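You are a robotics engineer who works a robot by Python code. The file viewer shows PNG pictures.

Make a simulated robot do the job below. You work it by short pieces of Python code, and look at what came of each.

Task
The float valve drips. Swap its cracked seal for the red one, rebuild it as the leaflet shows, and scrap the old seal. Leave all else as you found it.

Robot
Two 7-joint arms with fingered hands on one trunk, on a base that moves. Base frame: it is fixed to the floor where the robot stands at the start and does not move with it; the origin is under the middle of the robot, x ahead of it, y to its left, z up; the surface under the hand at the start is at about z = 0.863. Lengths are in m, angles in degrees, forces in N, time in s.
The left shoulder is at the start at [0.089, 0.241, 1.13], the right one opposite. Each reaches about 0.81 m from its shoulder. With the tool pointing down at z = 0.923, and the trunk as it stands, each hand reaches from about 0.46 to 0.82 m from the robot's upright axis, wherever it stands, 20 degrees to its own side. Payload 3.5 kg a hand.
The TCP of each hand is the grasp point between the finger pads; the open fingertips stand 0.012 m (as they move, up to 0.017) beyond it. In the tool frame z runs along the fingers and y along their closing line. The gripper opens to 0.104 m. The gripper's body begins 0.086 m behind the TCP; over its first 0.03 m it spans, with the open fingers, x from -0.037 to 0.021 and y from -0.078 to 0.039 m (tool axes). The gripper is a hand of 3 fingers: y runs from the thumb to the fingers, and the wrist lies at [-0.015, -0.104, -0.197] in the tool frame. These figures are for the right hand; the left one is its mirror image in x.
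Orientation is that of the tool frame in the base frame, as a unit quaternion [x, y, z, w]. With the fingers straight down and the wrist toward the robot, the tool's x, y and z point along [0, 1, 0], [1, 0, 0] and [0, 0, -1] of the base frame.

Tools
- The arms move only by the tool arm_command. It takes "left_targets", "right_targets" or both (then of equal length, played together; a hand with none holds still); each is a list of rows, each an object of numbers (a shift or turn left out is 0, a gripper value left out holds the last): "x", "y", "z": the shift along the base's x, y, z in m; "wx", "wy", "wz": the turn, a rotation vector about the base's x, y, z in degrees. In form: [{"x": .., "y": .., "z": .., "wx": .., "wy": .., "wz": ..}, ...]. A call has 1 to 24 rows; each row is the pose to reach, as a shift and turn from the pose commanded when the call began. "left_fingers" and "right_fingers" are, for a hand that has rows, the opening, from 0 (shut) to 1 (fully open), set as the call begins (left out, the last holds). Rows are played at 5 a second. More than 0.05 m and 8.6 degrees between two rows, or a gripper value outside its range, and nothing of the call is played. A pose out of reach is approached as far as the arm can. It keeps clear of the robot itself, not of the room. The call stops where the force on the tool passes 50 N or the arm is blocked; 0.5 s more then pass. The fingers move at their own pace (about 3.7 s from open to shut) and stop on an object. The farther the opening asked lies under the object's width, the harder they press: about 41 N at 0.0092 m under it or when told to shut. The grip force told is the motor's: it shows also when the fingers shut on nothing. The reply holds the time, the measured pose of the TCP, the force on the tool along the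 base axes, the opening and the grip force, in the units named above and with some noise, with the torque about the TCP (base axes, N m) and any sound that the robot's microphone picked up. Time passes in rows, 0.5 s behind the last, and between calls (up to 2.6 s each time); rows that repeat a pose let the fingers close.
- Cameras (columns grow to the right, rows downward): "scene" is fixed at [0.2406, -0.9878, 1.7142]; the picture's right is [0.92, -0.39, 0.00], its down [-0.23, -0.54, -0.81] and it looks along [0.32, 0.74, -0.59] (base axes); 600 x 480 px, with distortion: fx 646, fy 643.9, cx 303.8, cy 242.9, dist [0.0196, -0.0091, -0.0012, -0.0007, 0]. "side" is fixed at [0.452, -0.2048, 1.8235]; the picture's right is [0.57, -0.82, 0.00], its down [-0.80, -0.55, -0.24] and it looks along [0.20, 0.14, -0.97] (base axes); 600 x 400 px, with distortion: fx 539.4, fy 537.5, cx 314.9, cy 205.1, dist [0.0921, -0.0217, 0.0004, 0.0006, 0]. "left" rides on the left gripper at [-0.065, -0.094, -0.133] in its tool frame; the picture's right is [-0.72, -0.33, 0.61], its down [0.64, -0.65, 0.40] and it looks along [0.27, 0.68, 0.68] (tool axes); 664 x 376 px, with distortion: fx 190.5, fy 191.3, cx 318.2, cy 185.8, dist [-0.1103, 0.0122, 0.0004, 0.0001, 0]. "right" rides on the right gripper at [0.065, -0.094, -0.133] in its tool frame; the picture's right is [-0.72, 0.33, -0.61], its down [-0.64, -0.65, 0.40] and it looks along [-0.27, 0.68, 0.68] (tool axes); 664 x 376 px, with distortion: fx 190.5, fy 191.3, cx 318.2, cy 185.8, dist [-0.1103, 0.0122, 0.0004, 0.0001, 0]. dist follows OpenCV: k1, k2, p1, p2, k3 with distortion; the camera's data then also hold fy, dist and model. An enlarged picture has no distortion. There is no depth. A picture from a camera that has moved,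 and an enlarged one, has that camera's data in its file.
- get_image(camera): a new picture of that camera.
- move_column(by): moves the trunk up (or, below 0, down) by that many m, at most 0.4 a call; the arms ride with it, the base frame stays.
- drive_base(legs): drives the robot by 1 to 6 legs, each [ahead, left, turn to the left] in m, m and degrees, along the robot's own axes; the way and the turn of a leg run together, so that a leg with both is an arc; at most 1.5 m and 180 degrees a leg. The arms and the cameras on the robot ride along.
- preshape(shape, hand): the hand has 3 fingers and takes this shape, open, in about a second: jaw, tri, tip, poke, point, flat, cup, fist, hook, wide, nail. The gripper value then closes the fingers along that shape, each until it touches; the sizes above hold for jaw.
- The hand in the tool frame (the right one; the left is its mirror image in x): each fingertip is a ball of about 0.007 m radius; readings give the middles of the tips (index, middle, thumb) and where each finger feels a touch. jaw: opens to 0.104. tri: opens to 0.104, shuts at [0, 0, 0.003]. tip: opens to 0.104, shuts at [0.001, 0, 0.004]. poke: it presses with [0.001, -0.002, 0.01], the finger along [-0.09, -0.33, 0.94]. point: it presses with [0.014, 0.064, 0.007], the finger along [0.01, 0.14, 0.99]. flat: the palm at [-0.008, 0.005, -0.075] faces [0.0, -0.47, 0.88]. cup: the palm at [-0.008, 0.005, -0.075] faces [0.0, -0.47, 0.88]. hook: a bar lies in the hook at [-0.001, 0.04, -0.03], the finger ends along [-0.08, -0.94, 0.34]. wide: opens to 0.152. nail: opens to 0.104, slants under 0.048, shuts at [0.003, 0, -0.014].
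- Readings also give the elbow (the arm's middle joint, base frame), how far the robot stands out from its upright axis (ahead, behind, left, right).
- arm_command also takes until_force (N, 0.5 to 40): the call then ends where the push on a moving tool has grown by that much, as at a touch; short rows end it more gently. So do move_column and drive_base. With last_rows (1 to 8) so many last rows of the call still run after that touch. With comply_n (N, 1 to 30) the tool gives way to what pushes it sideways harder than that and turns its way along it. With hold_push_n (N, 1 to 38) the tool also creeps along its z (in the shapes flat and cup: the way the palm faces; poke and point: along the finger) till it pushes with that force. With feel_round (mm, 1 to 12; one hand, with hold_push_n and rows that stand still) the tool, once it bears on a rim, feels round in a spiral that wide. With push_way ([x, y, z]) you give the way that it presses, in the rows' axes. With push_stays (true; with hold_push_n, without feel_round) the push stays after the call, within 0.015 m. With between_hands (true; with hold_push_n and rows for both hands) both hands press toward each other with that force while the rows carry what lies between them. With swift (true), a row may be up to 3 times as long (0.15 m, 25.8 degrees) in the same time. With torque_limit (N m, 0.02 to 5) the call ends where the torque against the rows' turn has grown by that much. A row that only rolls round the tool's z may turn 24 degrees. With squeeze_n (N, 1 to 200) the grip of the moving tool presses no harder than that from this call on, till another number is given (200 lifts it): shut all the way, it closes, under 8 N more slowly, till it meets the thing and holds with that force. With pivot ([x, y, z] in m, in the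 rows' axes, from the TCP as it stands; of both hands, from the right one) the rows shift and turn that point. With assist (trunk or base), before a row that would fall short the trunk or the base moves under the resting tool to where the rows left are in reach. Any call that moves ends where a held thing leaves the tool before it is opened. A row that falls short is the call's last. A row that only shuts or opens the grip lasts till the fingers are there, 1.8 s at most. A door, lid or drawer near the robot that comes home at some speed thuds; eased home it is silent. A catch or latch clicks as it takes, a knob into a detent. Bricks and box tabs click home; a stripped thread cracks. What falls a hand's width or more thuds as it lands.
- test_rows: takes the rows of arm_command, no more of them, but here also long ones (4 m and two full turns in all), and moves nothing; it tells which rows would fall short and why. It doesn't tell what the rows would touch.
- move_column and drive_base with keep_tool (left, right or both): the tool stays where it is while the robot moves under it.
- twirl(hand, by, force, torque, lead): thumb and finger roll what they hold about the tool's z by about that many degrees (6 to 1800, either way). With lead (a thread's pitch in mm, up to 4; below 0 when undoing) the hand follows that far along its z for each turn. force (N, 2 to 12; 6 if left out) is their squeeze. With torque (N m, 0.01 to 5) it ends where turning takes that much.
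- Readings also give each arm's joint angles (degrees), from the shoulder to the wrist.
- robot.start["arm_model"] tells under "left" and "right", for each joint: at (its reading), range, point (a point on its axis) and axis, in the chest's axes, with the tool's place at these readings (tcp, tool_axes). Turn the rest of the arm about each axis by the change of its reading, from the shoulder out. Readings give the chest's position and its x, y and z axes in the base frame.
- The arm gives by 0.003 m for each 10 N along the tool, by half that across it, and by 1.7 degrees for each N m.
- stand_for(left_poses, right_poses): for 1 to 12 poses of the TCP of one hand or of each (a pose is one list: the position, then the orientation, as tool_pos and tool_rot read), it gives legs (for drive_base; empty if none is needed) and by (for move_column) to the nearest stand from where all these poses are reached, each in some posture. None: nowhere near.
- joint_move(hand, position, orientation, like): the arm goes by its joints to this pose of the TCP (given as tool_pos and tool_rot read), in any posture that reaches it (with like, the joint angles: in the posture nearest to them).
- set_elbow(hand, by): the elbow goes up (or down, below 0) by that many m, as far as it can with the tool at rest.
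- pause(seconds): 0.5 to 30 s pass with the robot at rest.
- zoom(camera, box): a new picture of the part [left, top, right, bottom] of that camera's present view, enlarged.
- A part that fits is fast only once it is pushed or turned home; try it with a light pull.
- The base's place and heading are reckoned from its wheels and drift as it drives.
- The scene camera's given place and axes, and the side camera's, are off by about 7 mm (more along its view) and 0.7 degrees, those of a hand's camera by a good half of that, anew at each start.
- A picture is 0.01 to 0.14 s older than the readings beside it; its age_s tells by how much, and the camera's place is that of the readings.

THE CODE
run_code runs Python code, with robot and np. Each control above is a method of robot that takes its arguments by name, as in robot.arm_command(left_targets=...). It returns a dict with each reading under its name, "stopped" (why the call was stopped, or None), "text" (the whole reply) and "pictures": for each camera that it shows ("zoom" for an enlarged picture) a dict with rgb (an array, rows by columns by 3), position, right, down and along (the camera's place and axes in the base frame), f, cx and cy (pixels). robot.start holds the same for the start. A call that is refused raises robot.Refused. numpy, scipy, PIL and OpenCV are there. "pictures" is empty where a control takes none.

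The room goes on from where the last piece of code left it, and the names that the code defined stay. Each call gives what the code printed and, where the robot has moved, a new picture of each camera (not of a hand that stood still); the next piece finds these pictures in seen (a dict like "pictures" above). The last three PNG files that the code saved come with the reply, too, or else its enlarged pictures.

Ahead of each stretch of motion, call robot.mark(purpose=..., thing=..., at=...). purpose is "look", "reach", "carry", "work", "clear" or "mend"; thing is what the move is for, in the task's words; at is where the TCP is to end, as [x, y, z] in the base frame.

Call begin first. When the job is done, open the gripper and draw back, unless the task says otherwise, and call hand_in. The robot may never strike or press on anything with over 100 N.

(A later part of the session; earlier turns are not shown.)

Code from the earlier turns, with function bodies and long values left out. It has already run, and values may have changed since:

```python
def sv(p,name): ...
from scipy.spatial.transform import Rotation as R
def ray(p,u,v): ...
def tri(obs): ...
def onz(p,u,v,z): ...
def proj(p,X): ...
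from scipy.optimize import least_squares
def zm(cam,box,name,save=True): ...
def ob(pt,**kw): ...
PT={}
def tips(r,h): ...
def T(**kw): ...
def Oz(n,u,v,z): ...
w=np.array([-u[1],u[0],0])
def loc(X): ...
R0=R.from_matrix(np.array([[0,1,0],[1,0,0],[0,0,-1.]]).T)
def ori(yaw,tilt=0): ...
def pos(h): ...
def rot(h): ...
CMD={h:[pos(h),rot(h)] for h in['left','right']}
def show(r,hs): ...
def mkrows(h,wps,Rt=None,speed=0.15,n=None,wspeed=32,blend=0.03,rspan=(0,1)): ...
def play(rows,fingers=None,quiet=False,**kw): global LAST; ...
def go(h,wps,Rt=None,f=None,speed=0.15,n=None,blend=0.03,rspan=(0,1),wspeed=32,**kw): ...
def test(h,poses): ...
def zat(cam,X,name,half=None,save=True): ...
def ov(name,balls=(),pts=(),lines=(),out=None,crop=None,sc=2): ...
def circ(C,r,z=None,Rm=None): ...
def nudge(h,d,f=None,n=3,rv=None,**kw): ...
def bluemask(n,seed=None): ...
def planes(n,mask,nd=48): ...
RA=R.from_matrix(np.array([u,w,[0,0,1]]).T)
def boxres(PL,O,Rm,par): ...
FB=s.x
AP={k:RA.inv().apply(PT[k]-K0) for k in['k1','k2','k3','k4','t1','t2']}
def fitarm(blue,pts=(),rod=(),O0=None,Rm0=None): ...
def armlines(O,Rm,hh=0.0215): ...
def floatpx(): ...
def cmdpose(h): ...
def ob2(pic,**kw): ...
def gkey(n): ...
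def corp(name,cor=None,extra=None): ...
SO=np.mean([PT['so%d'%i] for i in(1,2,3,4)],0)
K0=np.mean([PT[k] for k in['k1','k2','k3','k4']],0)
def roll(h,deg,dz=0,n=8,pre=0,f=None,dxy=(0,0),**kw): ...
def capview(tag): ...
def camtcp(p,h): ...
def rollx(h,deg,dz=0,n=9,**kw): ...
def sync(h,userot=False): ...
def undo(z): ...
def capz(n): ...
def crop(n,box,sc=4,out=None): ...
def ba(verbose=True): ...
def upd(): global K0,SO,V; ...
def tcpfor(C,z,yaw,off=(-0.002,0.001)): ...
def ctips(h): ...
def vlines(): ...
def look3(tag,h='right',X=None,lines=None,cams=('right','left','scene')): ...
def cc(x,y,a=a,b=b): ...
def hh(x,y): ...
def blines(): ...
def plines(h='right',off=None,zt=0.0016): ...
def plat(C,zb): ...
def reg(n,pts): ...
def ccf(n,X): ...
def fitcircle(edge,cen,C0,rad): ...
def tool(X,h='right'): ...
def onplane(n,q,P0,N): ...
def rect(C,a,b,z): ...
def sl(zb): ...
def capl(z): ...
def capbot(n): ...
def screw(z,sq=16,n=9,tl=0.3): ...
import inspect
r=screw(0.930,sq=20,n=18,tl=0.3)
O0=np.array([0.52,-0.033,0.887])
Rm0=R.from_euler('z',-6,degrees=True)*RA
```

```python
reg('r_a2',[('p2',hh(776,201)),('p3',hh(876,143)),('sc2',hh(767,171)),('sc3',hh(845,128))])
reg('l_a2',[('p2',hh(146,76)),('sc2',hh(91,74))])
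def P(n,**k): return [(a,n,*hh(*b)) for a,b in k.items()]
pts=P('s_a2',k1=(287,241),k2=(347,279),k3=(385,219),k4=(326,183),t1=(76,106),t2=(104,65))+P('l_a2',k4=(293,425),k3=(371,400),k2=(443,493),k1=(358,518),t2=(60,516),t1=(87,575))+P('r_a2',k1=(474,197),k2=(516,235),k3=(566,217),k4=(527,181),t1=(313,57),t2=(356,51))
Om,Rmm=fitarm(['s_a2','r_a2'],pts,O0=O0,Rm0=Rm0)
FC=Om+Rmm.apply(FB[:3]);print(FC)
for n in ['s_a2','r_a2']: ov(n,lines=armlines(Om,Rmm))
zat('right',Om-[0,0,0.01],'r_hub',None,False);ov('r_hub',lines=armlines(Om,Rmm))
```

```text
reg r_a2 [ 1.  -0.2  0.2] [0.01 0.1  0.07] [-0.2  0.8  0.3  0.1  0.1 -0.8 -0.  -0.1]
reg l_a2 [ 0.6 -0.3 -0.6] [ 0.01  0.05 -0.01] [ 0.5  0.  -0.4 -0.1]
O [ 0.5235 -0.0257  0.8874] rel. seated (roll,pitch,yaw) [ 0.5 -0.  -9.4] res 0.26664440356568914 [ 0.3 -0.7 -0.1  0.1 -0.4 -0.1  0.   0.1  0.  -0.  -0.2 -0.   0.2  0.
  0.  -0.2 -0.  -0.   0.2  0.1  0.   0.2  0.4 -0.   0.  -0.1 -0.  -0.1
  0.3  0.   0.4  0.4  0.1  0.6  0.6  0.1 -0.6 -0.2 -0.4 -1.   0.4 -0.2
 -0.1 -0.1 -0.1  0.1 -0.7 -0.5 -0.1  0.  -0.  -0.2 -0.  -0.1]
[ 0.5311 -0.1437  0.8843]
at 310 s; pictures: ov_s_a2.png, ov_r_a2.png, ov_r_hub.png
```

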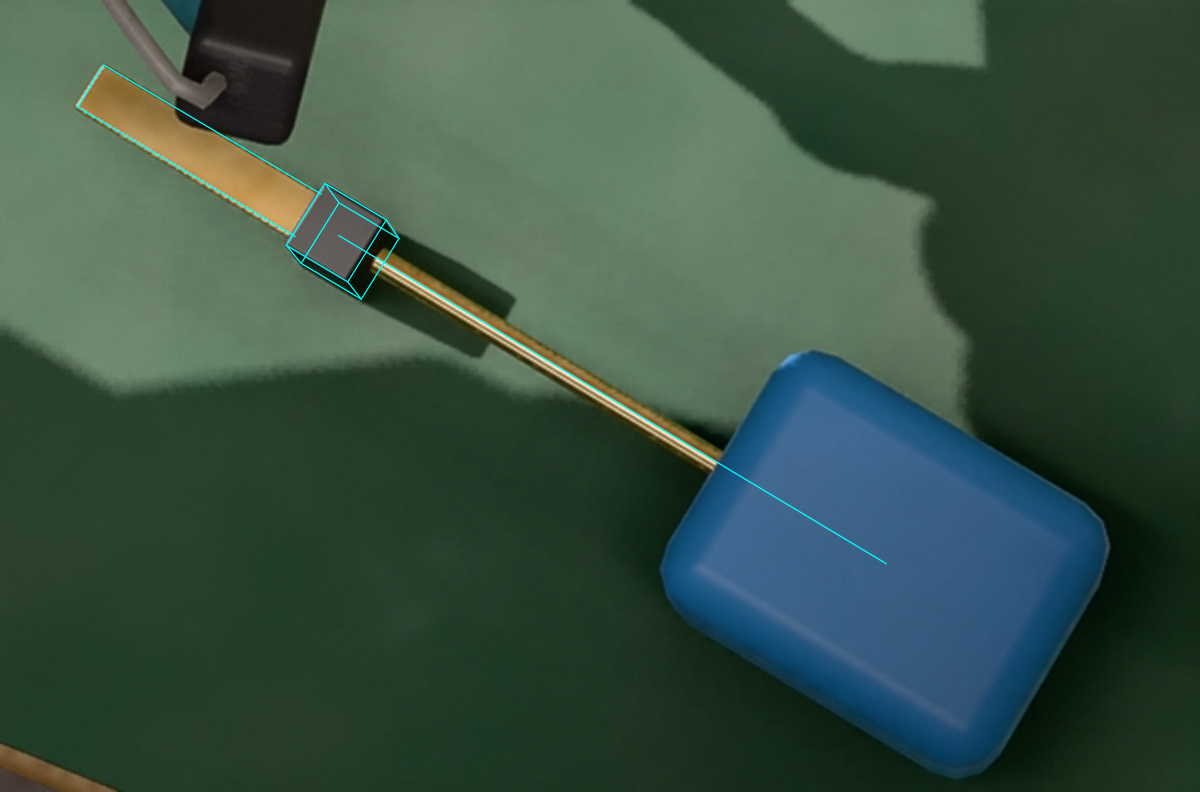

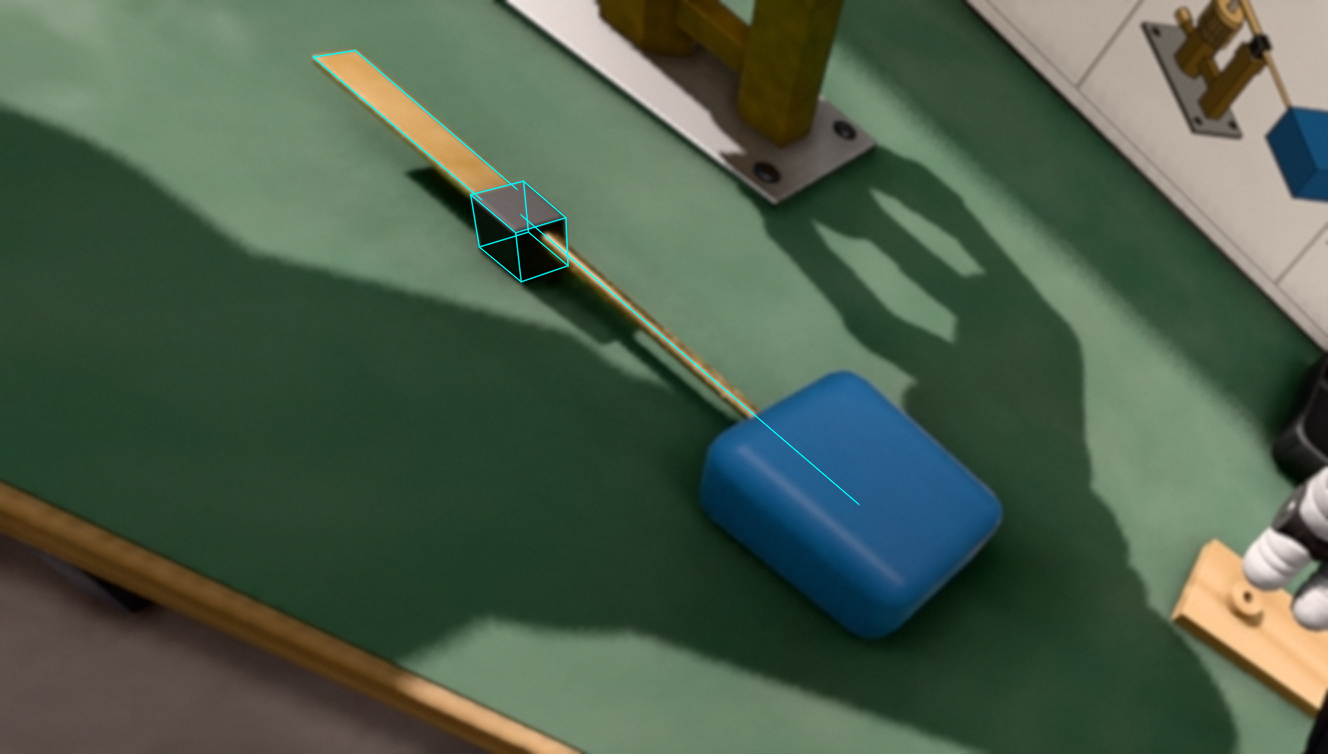

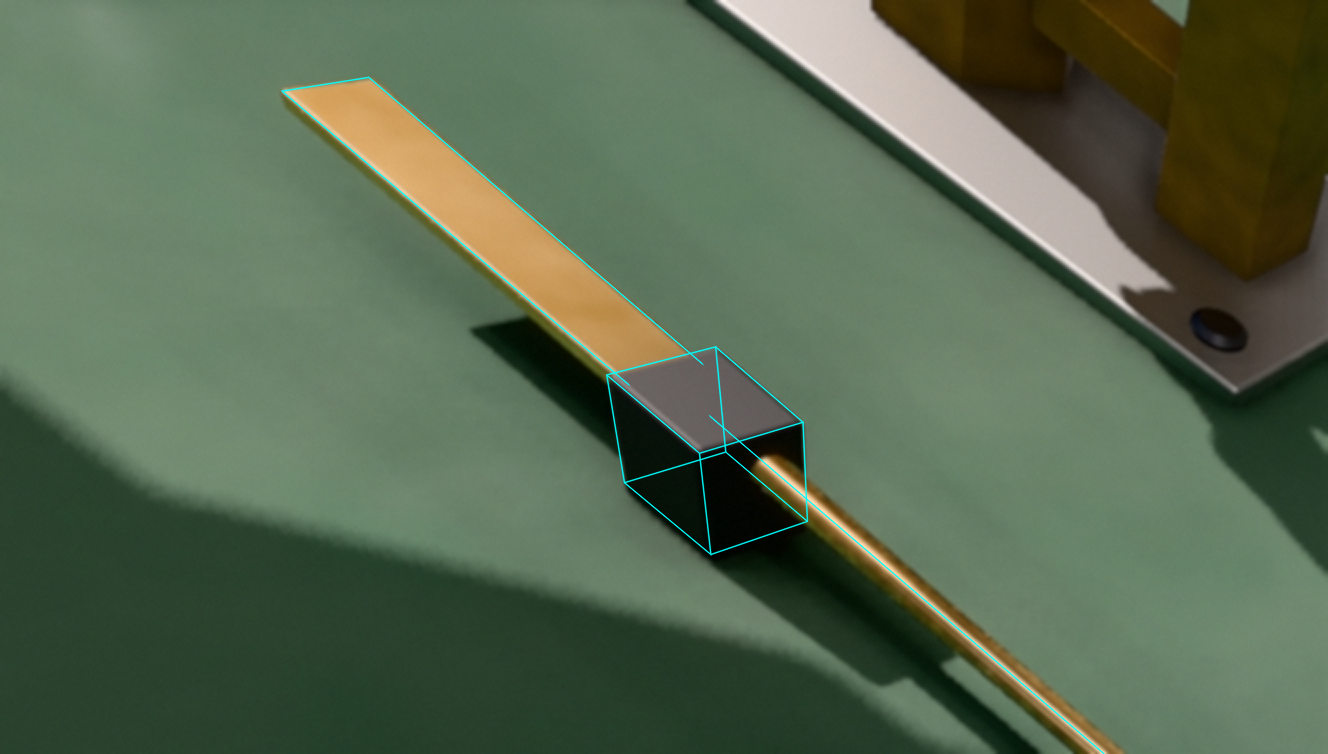

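```python
LW=np.array([0.618,0.06,1.025])
robot.mark(purpose='clear',thing='valve cap',at=LW.tolist())
c=CMD['left'][0]
rows=[{}]*3+mkrows('left',[[c[0],c[1],0.99],LW],ori(-45),n=18,rspan=(0.35,1),blend=0.02)
print(max(abs(a.get('wz',0)-b.get('wz',0)) for a,b in zip(rows[1:],rows)))
if max(abs(a.get('wz',0)-b.get('wz',0)) for a,b in zip(rows[1:],rows))<8.5:
    r=play({'left':rows},{'left':0.045})
capview('l');print(capz('c_l'))
```

```text
6.0487718785405455
t 315.5 stopped: None
  left [0.6171, 0.0589, 1.0252] rpy [  0.2  -0.2 -45.7] F [0.4, -0.4, -0.7] T [0.0, -0.02, -0.03] open 0.0442 grip 0.0 
   tips [[-0.0058, 0.0302, 0.0038], [0.0114, 0.0278, 0.0038], [-0.0002, -0.0309, 0.0031]] q [106.9, 26.2, -82.3, 79.1, 87.9, -64.3, 8.7]
   left joints allow a turn about the tool's z of : [50.0, -120.0]
289.1010638297872
at 316 s; pictures: scene, left, side, ov_c_l.png
```

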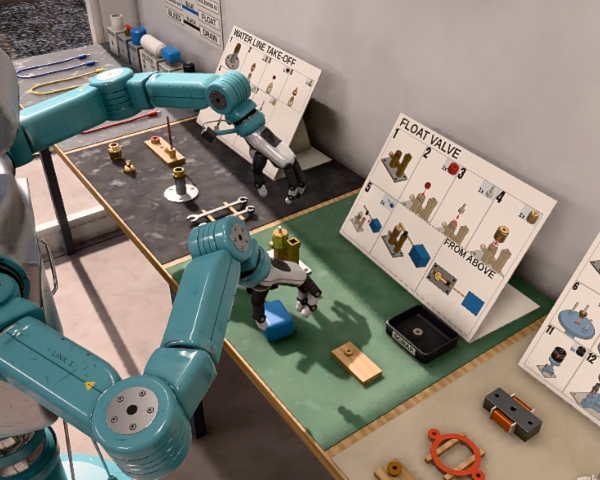

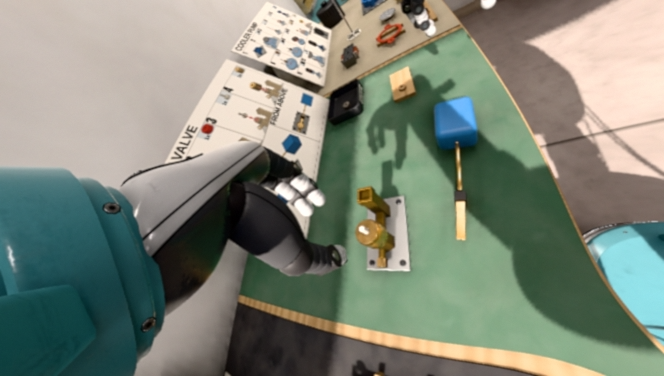

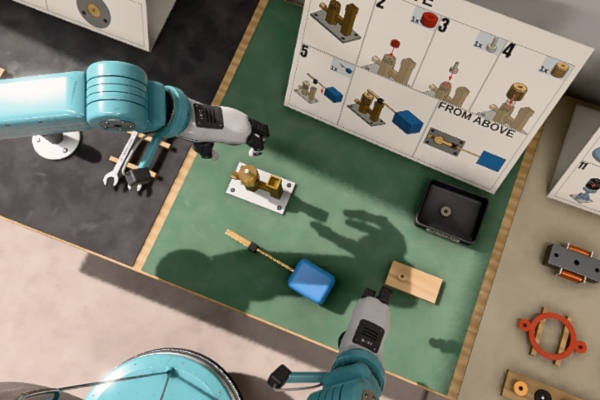

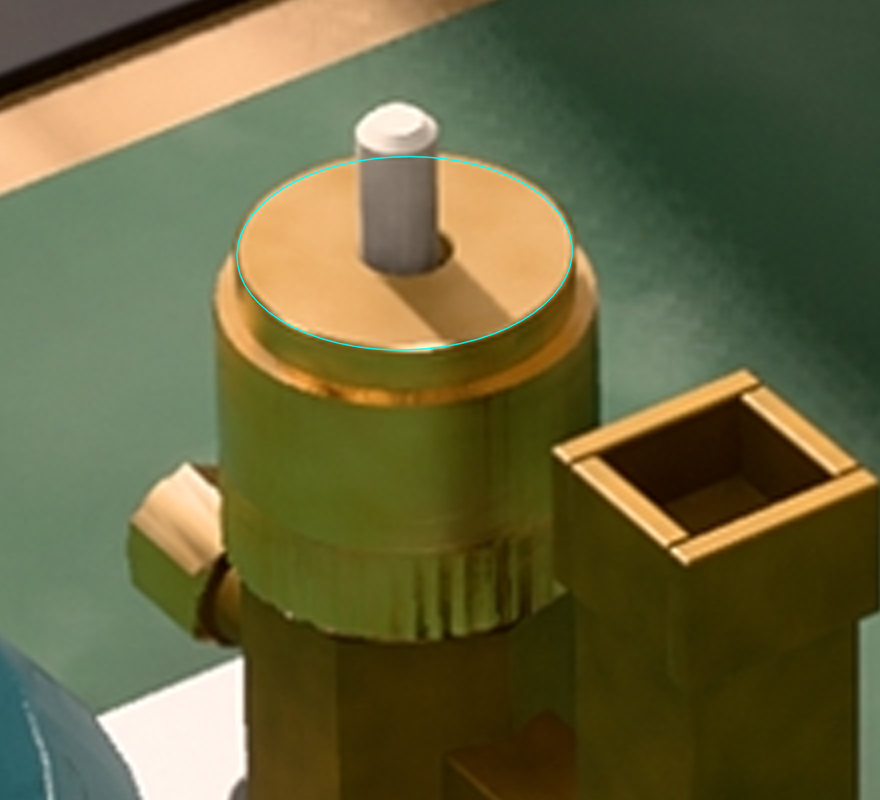

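```python
G=Om+Rmm.apply([0.107,-0.0004,0]);G[2]=0.8855;G[:2]-=[0.0003,0.001]
GI=K0+RA.apply([0.107,0,0]);
test('right',[(G,ori(3.9)),(G+[0,0,0.1],ori(3.9)),(GI+[0,0,0.02],ori(13.3)),(GI,ori(13.3))])
robot.mark(purpose='reach',thing='float arm',at=G.tolist())
r=go('right',[[G[0],G[1],0.96],G],ori(3.9),f=0.076,speed=0.11,blend=0.035,rspan=(0,0.6))
zat('right',G,'r_g',90,False);ov('r_g',ctips('right'),lines=armlines(Om,Rmm))
zat('left',G,'l_g',None,False);ov('l_g',ctips('right'),lines=armlines(Om,Rmm))
```

```text
every row is in reach
right fingertips at the last pose, as now bent (base frame): [[0.687, -0.09, 0.958], [0.691, -0.106, 0.958], [0.615, -0.113, 0.959]]
t 318.3 stopped: None
  right [0.53, -0.1327, 0.8864] rpy [-0.2  0.1  4.1] F [0.4, -0.1, -0.2] T [-0.06, 0.02, 0.01] open 0.0767 grip 0.0 
   tips [[0.0065, 0.0451, 0.0046], [-0.0116, 0.0449, 0.0037], [-0.0002, -0.0458, 0.0029]] q [85.0, 40.5, -81.0, 116.7, -136.3, 82.1, -108.3]
   right joints allow a turn about the tool's z of : [300.0, -40.0]
at 318 s; pictures: scene, right, side, ov_r_g.png, ov_l_g.png
```

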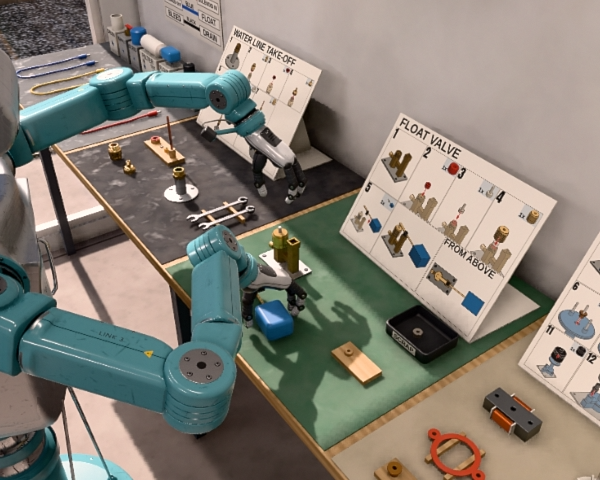

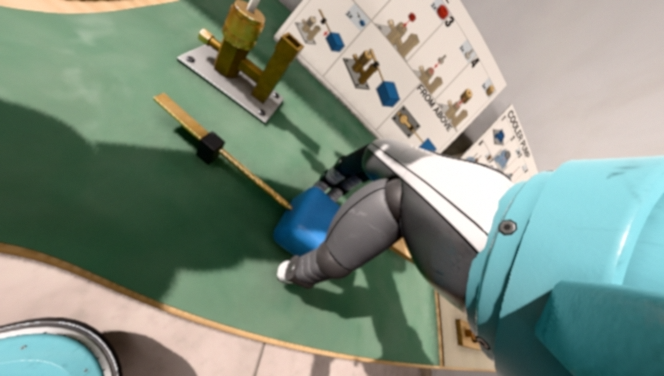

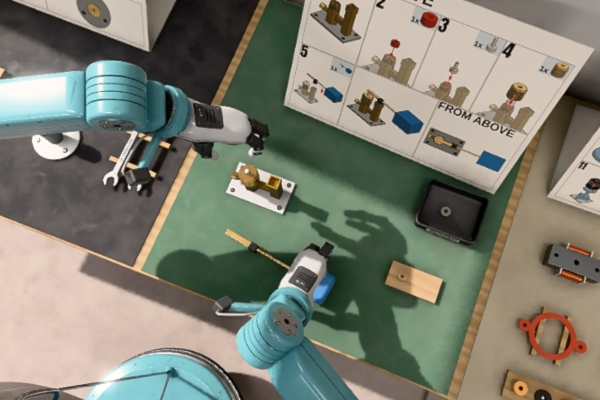

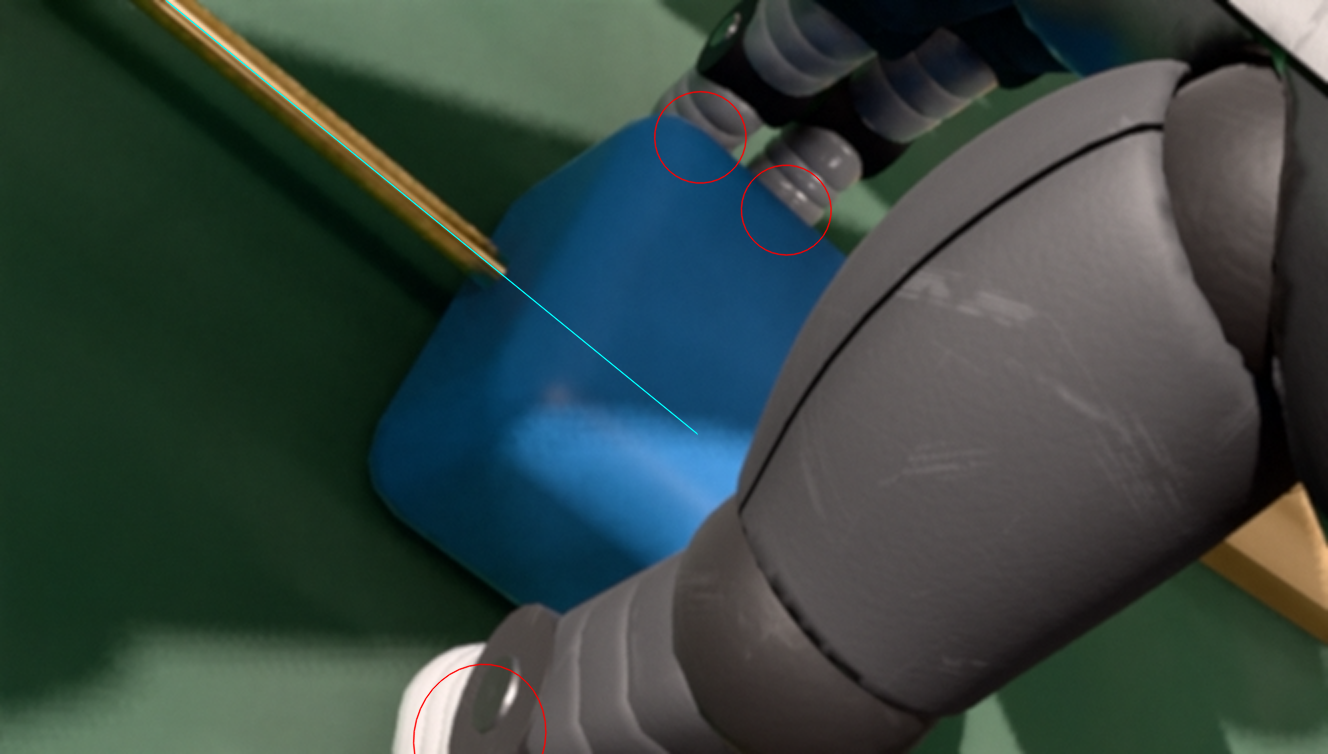

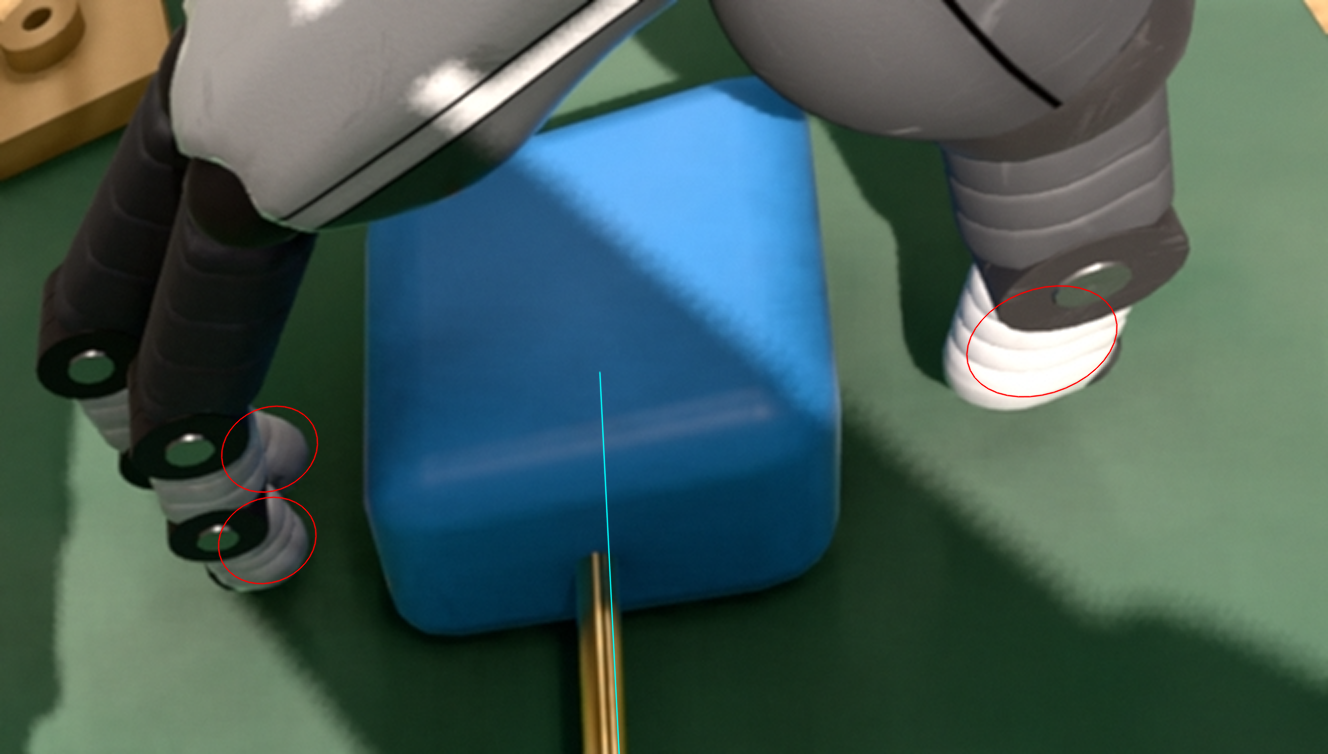

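```python
r=play({'right':[{}]},{'right':0},squeeze_n=20)
print(r.get('right_touch'))
zat('right',Om+Rmm.apply([0.02,0,0]),'r_g2',100,False);ov('r_g2',ctips('right'),lines=armlines(Om,Rmm))
zm('side',[218,222,344,306],'s_g2',False);ov('s_g2',lines=armlines(Om,Rmm))
```

```text
t 320.2 stopped: None
  right [0.5301, -0.1323, 0.8867] rpy [-0.2  0.1  4.3] F [-0.1, 0.0, -0.3] T [-0.01, -0.02, 0.01] open 0.047 grip 20.5 
   tips [[0.0056, 0.0301, 0.0041], [-0.0115, 0.03, 0.0042], [0.0006, -0.0345, 0.0028]] q [85.1, 40.4, -81.0, 116.7, -136.2, 82.2, -108.3]
   left_mean force : [-0.18, -0.16, 0.11]
   right_mean force : [0.1, 0.09, 0.0]
   right_touch : [[0.0064, 0.0253, 0.0039], [-0.0112, 0.025, 0.0044], [-0.0002, -0.0284, 0.0028]]
   right joints allow a turn about the tool's z of : [300.0, -40.0]
[[0.0064, 0.0253, 0.0039], [-0.0112, 0.025, 0.0044], [-0.0002, -0.0284, 0.0028]]
at 320 s; pictures: scene, right, side, ov_r_g2.png, ov_s_g2.png
```

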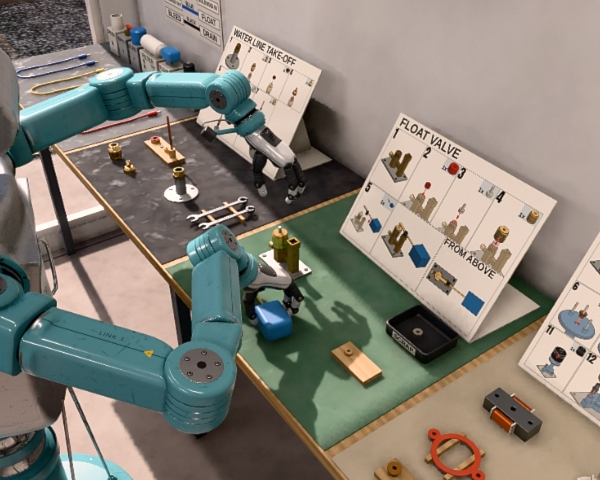

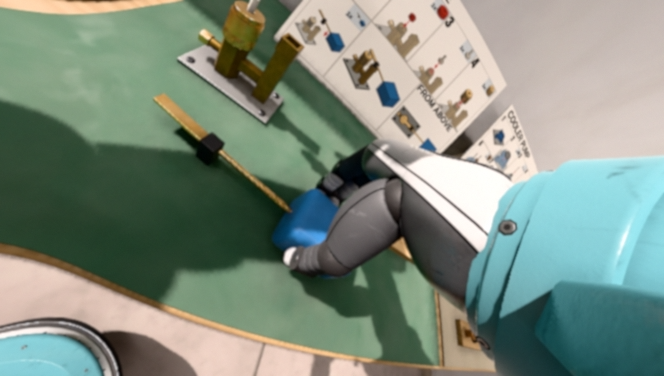

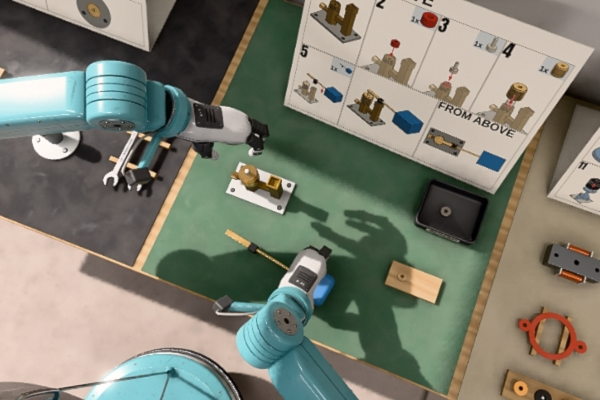

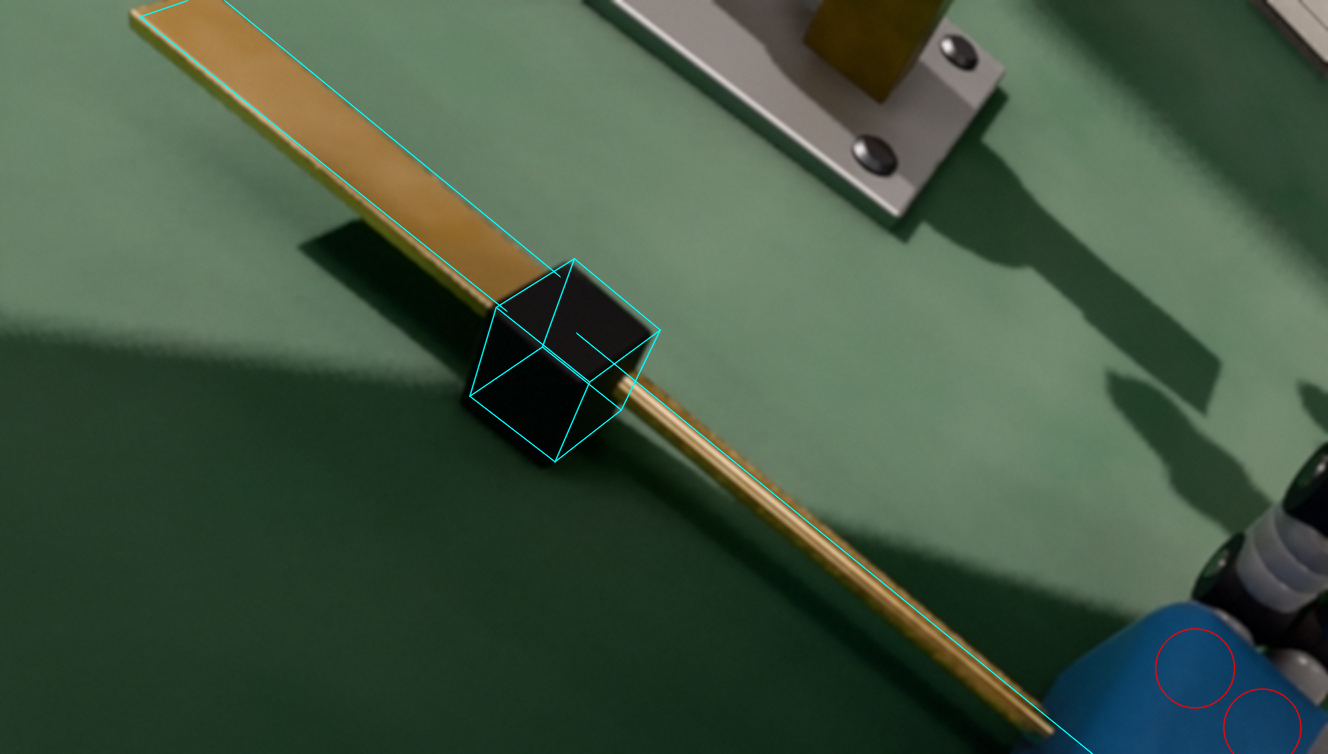

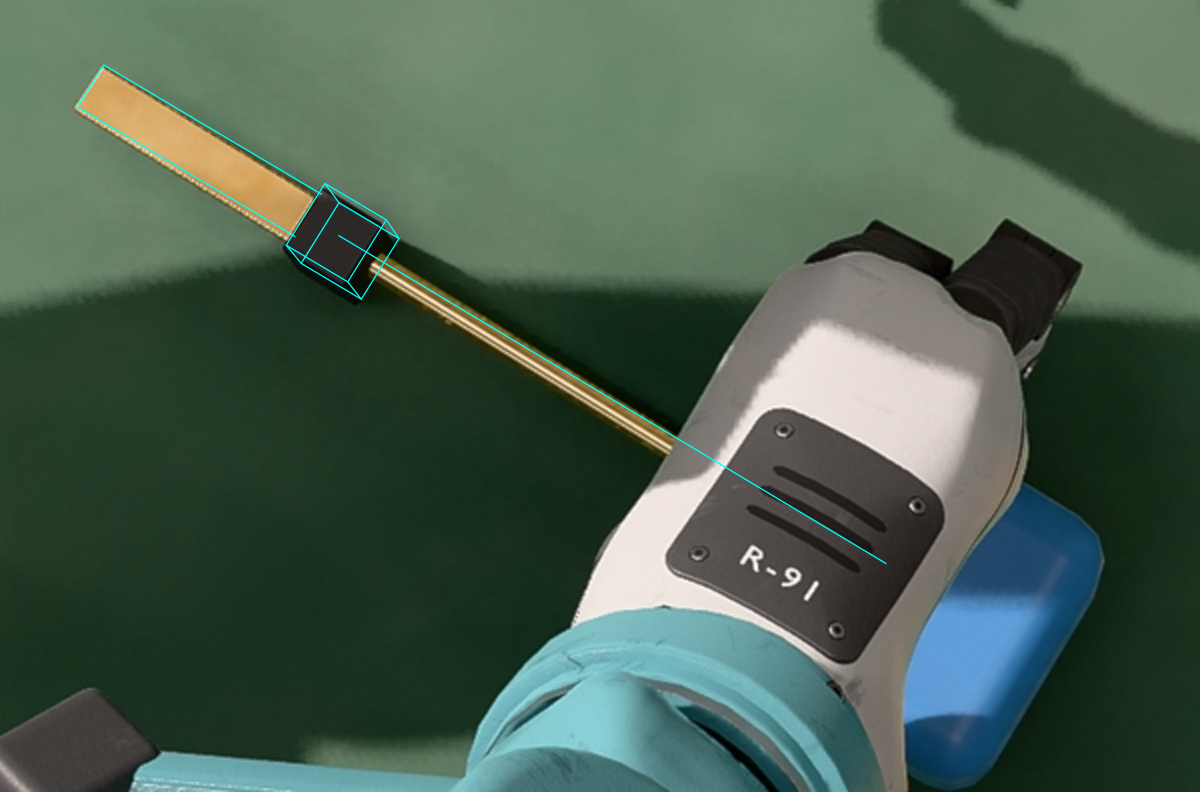

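```python
Og=Om+[-0.0005,0.0003,0];Rg=R.from_euler('z',-0.6,degrees=True)*Rmm
pc,rc=CMD['right']
HO=rc.inv().apply(Og-pc);HR=rc.inv()*Rg
Rt=RA*HR.inv();print((Rt*R0.inv()).as_euler('xyz',degrees=True))
Rt=ori(13.9)
TI=K0-Rt.apply(HO);print(TI)
robot.mark(purpose='carry',thing='float arm',at=TI.tolist())
A=TI+[0,0,0.026]-0.03*w
r=go('right',[[pc[0],pc[1],A[2]-0.012],A],Rt,speed=0.08,blend=0.04,rspan=(0.2,1))
Op=CMD['right'][0]+CMD['right'][1].apply(HO);Rp=CMD['right'][1]*HR
SL=[[PT[k] for k in['so1','so2','so3','so4','so1']]]
X=(Op+SO)/2+[0,0.012,-0.005]
zat('right',X,'r_h1',110,False);zat('left',X,'l_h1',None,False);zat('side',X,'s_h1',None,False);zat('scene',X,'c_h1',None,False)
for n in['r_h1','l_h1','s_h1']: ov(n,lines=armlines(Op,Rp,0.024)+SL)
```

```text
[ 0.0468  0.4847 13.9088]
[ 0.6538 -0.1064  0.9594]
t 323.4 stopped: None
  right [0.6239, -0.1115, 0.9881] rpy [-0.3  0.2 14.3] F [0.7, -0.1, -0.3] T [0.0, -0.03, 0.03] open 0.0456 grip 20.2 
   tips [[0.0064, 0.0286, 0.004], [-0.0115, 0.03, 0.0042], [0.0005, -0.0342, 0.0027]] q [96.8, 30.1, -74.4, 89.9, -119.6, 76.9, -135.6]
   right_touch : [[0.0064, 0.0252, 0.0037], [-0.0108, 0.0251, 0.0033], [0.0001, -0.0289, 0.0031]]
   right joints allow a turn about the tool's z of : [100.0, -20.0]
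at 323 s; pictures: scene, right, side, ov_r_h1.png, ov_l_h1.png, ov_s_h1.png
```

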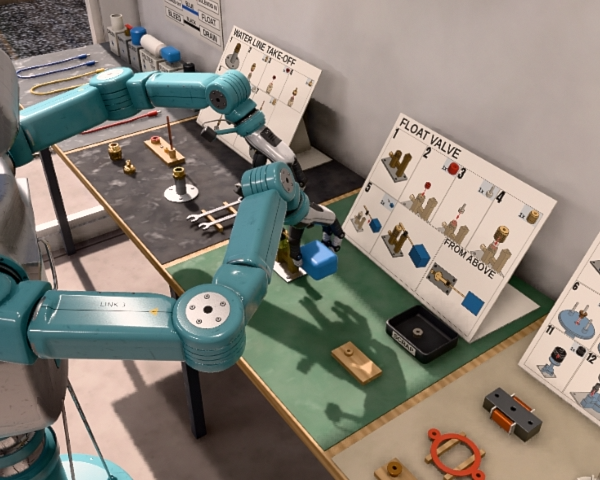

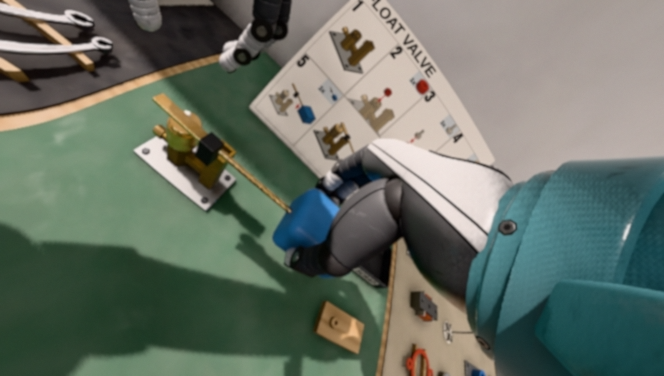

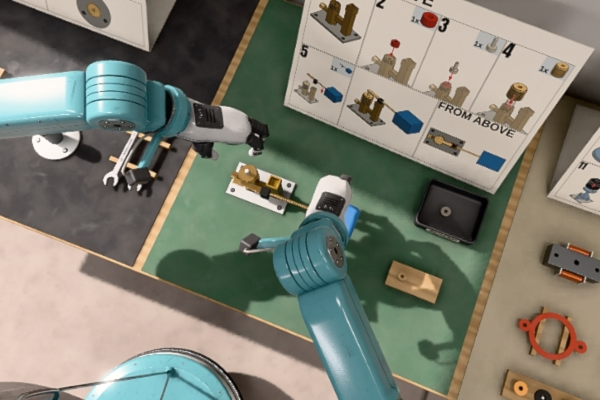

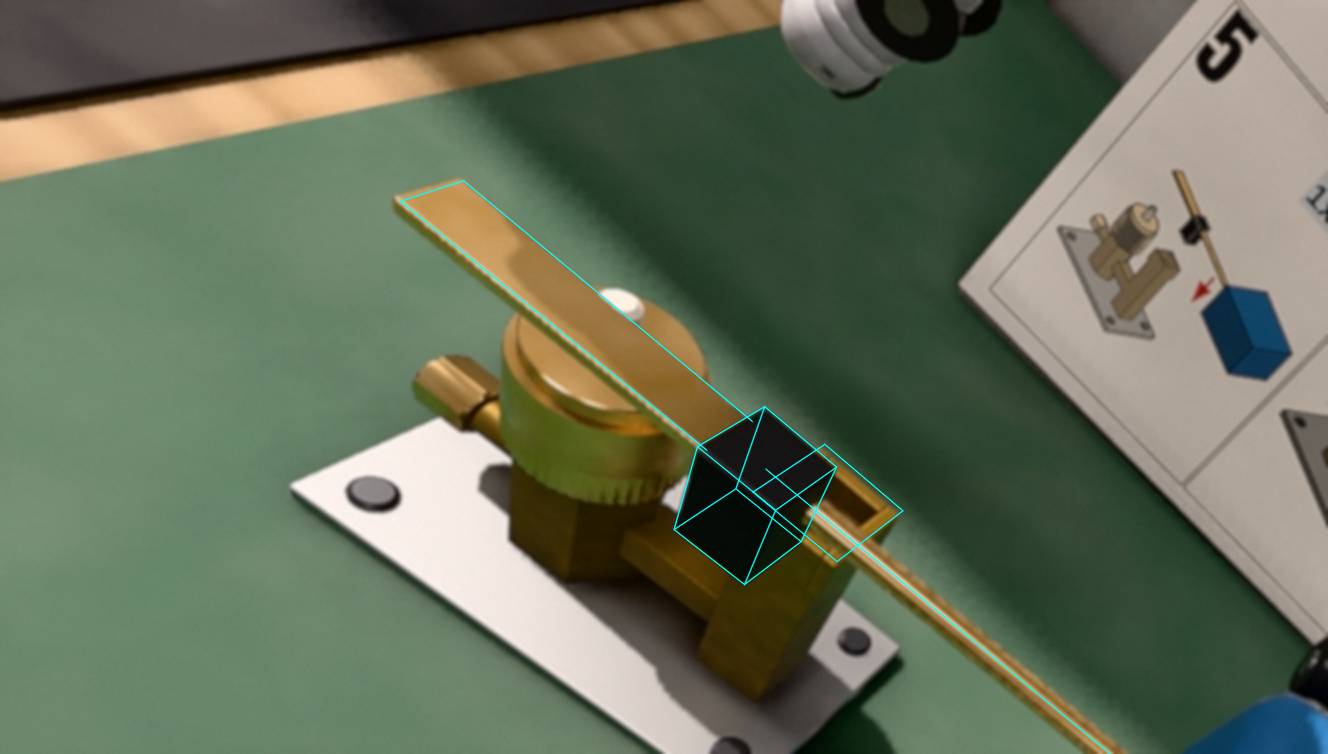

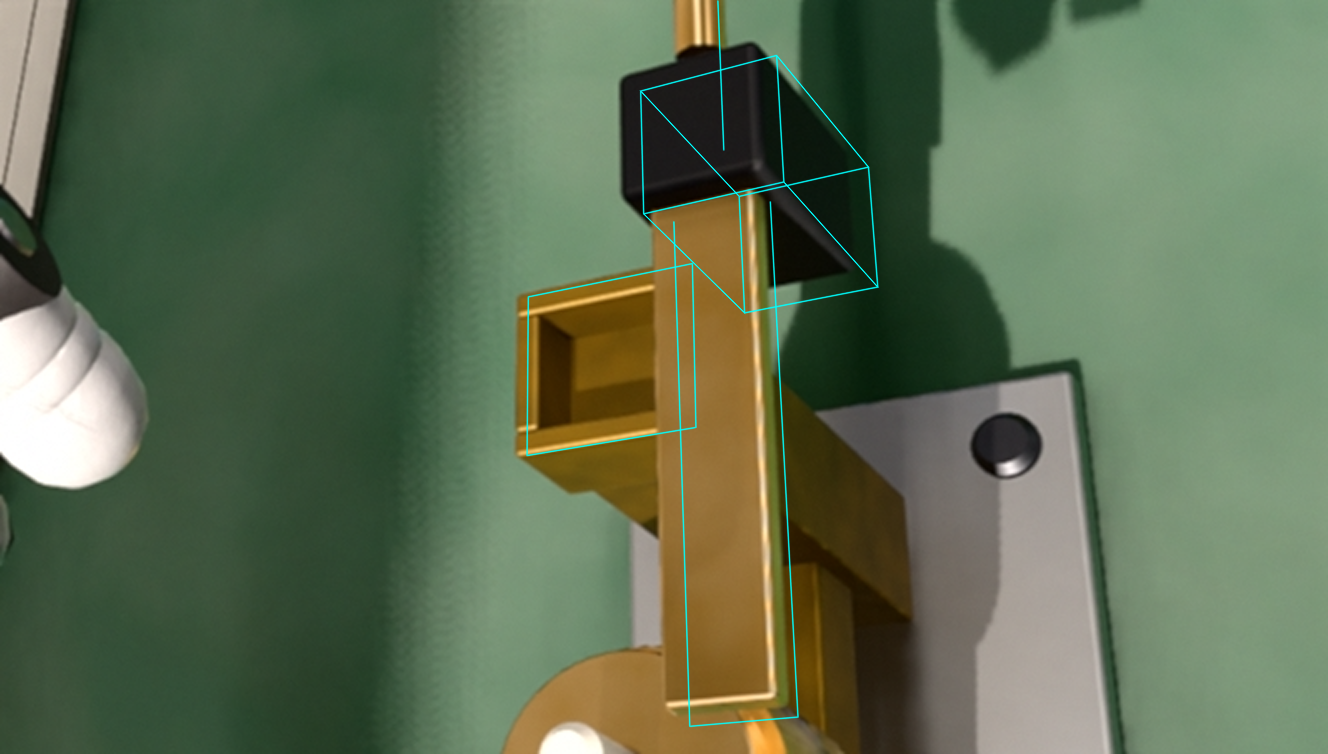

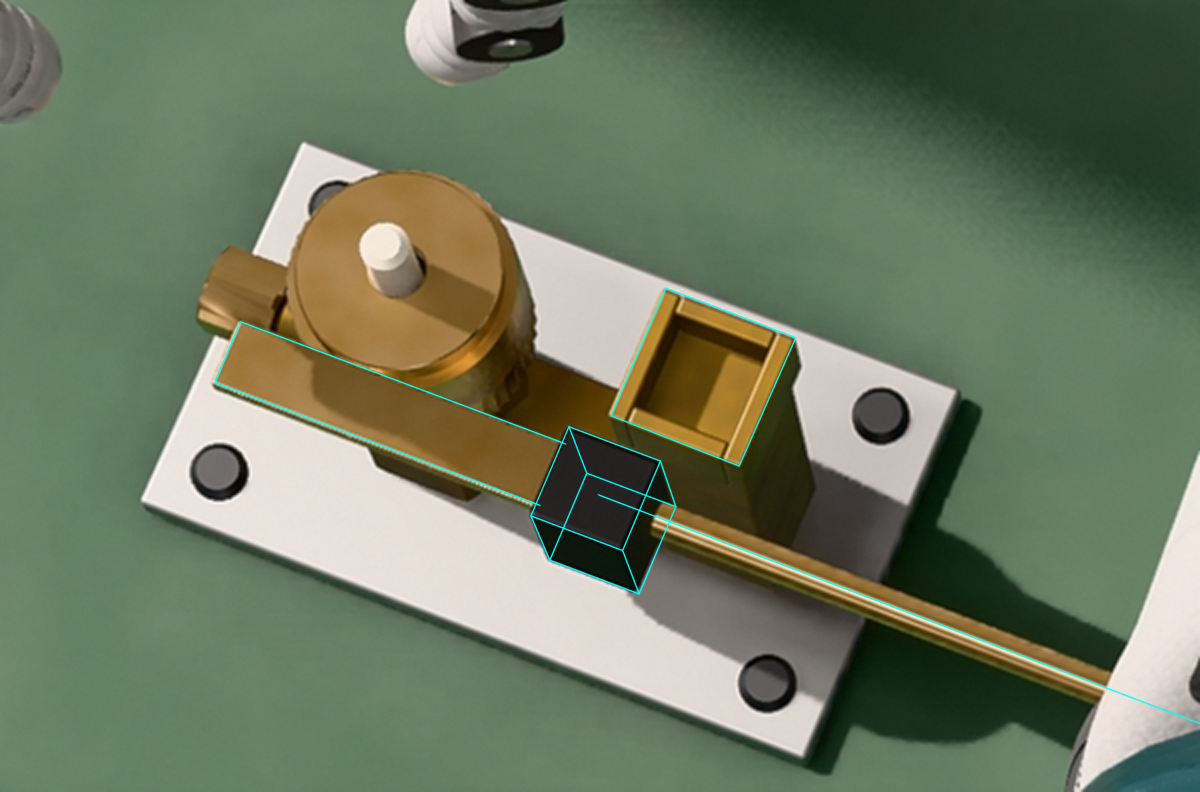

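```python
reg('l_h1',[('so3',hh(517,296)),('so4',hh(517,456)),('p2',hh(1074,370)),('sc2',hh(1005,443))])
reg('r_h1',[('p1',hh(291,486)),('sc1',hh(372,491)),('sc3',hh(854,639)),('p3',hh(899,648)),('so3',hh(901,510))])
pts=P('l_h1',k3=(620,78),k2=(755,41),k1=(760,166),k4=(623,200),t2=(667,709),t1=(776,697))+P('r_h1',t1=(394,198),t2=(460,178),k4=(762,405),k3=(836,467),k1=(697,445))+P('s_h1',t1=(215,383),t2=(238,321),k4=(567,425),k3=(660,459),k1=(531,514),k2=(623,548))
def fit2(pts,rod,O0,Rm0):
    def f(x):
        O=O0+x[:3];Rm=R.from_rotvec(x[3:])*Rm0;r=[x[3:]*10]
        for k,n,a,b in pts:
            o,d=ray(corp(n),a,b);r.append(np.cross(O+Rm.apply(AP[k])-o,d)*1000)
        for n,a,b in rod:
            o,d=ray(corp(n),a,b);ax=Rm.apply([1,0,0]);N=np.cross(ax,d);N/=np.linalg.norm(N)
            r.append([(O+Rm.apply([0,0,FB[2]])-o)@N*1000])
        return np.concatenate(r)
    s=least_squares(f,np.zeros(6),loss='soft_l1',f_scale=0.4,x_scale=[.001]*3+[.01]*3)
    O=O0+s.x[:3];Rm=R.from_rotvec(s.x[3:])*Rm0
    print('O',O,'dO',s.x[:3],'rel seated',(RA.inv()*Rm).as_euler('xyz',degrees=True).round(2),s.fun[3:].round(1))
    return O,Rm
O1,R1=fit2(pts,[('s_h1',*hh(1100,687)),('r_h1',*hh(1100,748))],Op,Rp)
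SOc=np.mean([PT[k] for k in['so1','so2','so3','so4']],0);print(SOc,K0, RA.inv().apply(O1-SOc))
for n in['r_h1','l_h1']: ov(n,lines=armlines(O1,R1,0.024)+SL)
```

```text
reg l_h1 [ 1.2 -0.2  0.9] [-0.04  0.03  0.09] [ 0.4  0.  -0.2 -0.3 -1.1  0.6  1.  -0.3]
reg r_h1 [0.1 0.1 0.2] [0.08 0.06 0.21] [-0.4 -0.6  0.4 -0.2  0.7 -0.   0.1 -0.5 -0.6  1.1]
O [ 0.5987 -0.0087  0.9891] dO [-0.0002 -0.0006  0.0017] rel seated [-0.85  0.52 -0.03] [-0.1 -0.3  0.1  0.3 -0.2  0.2 -0.  -0.5  0.2 -0.  -0.4  0.2 -0.4 -0.3
 -0.2 -0.6 -0.2 -0.2 -0.4  0.3  0.1 -0.4  0.2 -0.1  0.3  0.1  0.3 -0.1
  0.2  0.   0.   0.   0.  -0.3  0.2  0.   0.1  0.3  0.1  0.6  0.1  0.1
  0.2  0.   0.   0.2 -0.   0.  -0.  -0.2 -0.   0.3  0.5]
[ 0.628  -0.001   0.9457] [ 0.628  -0.0012  0.9614] [ 0.0007 -0.0303  0.0433]
at 323 s; pictures: ov_r_h1.png, ov_l_h1.png
```

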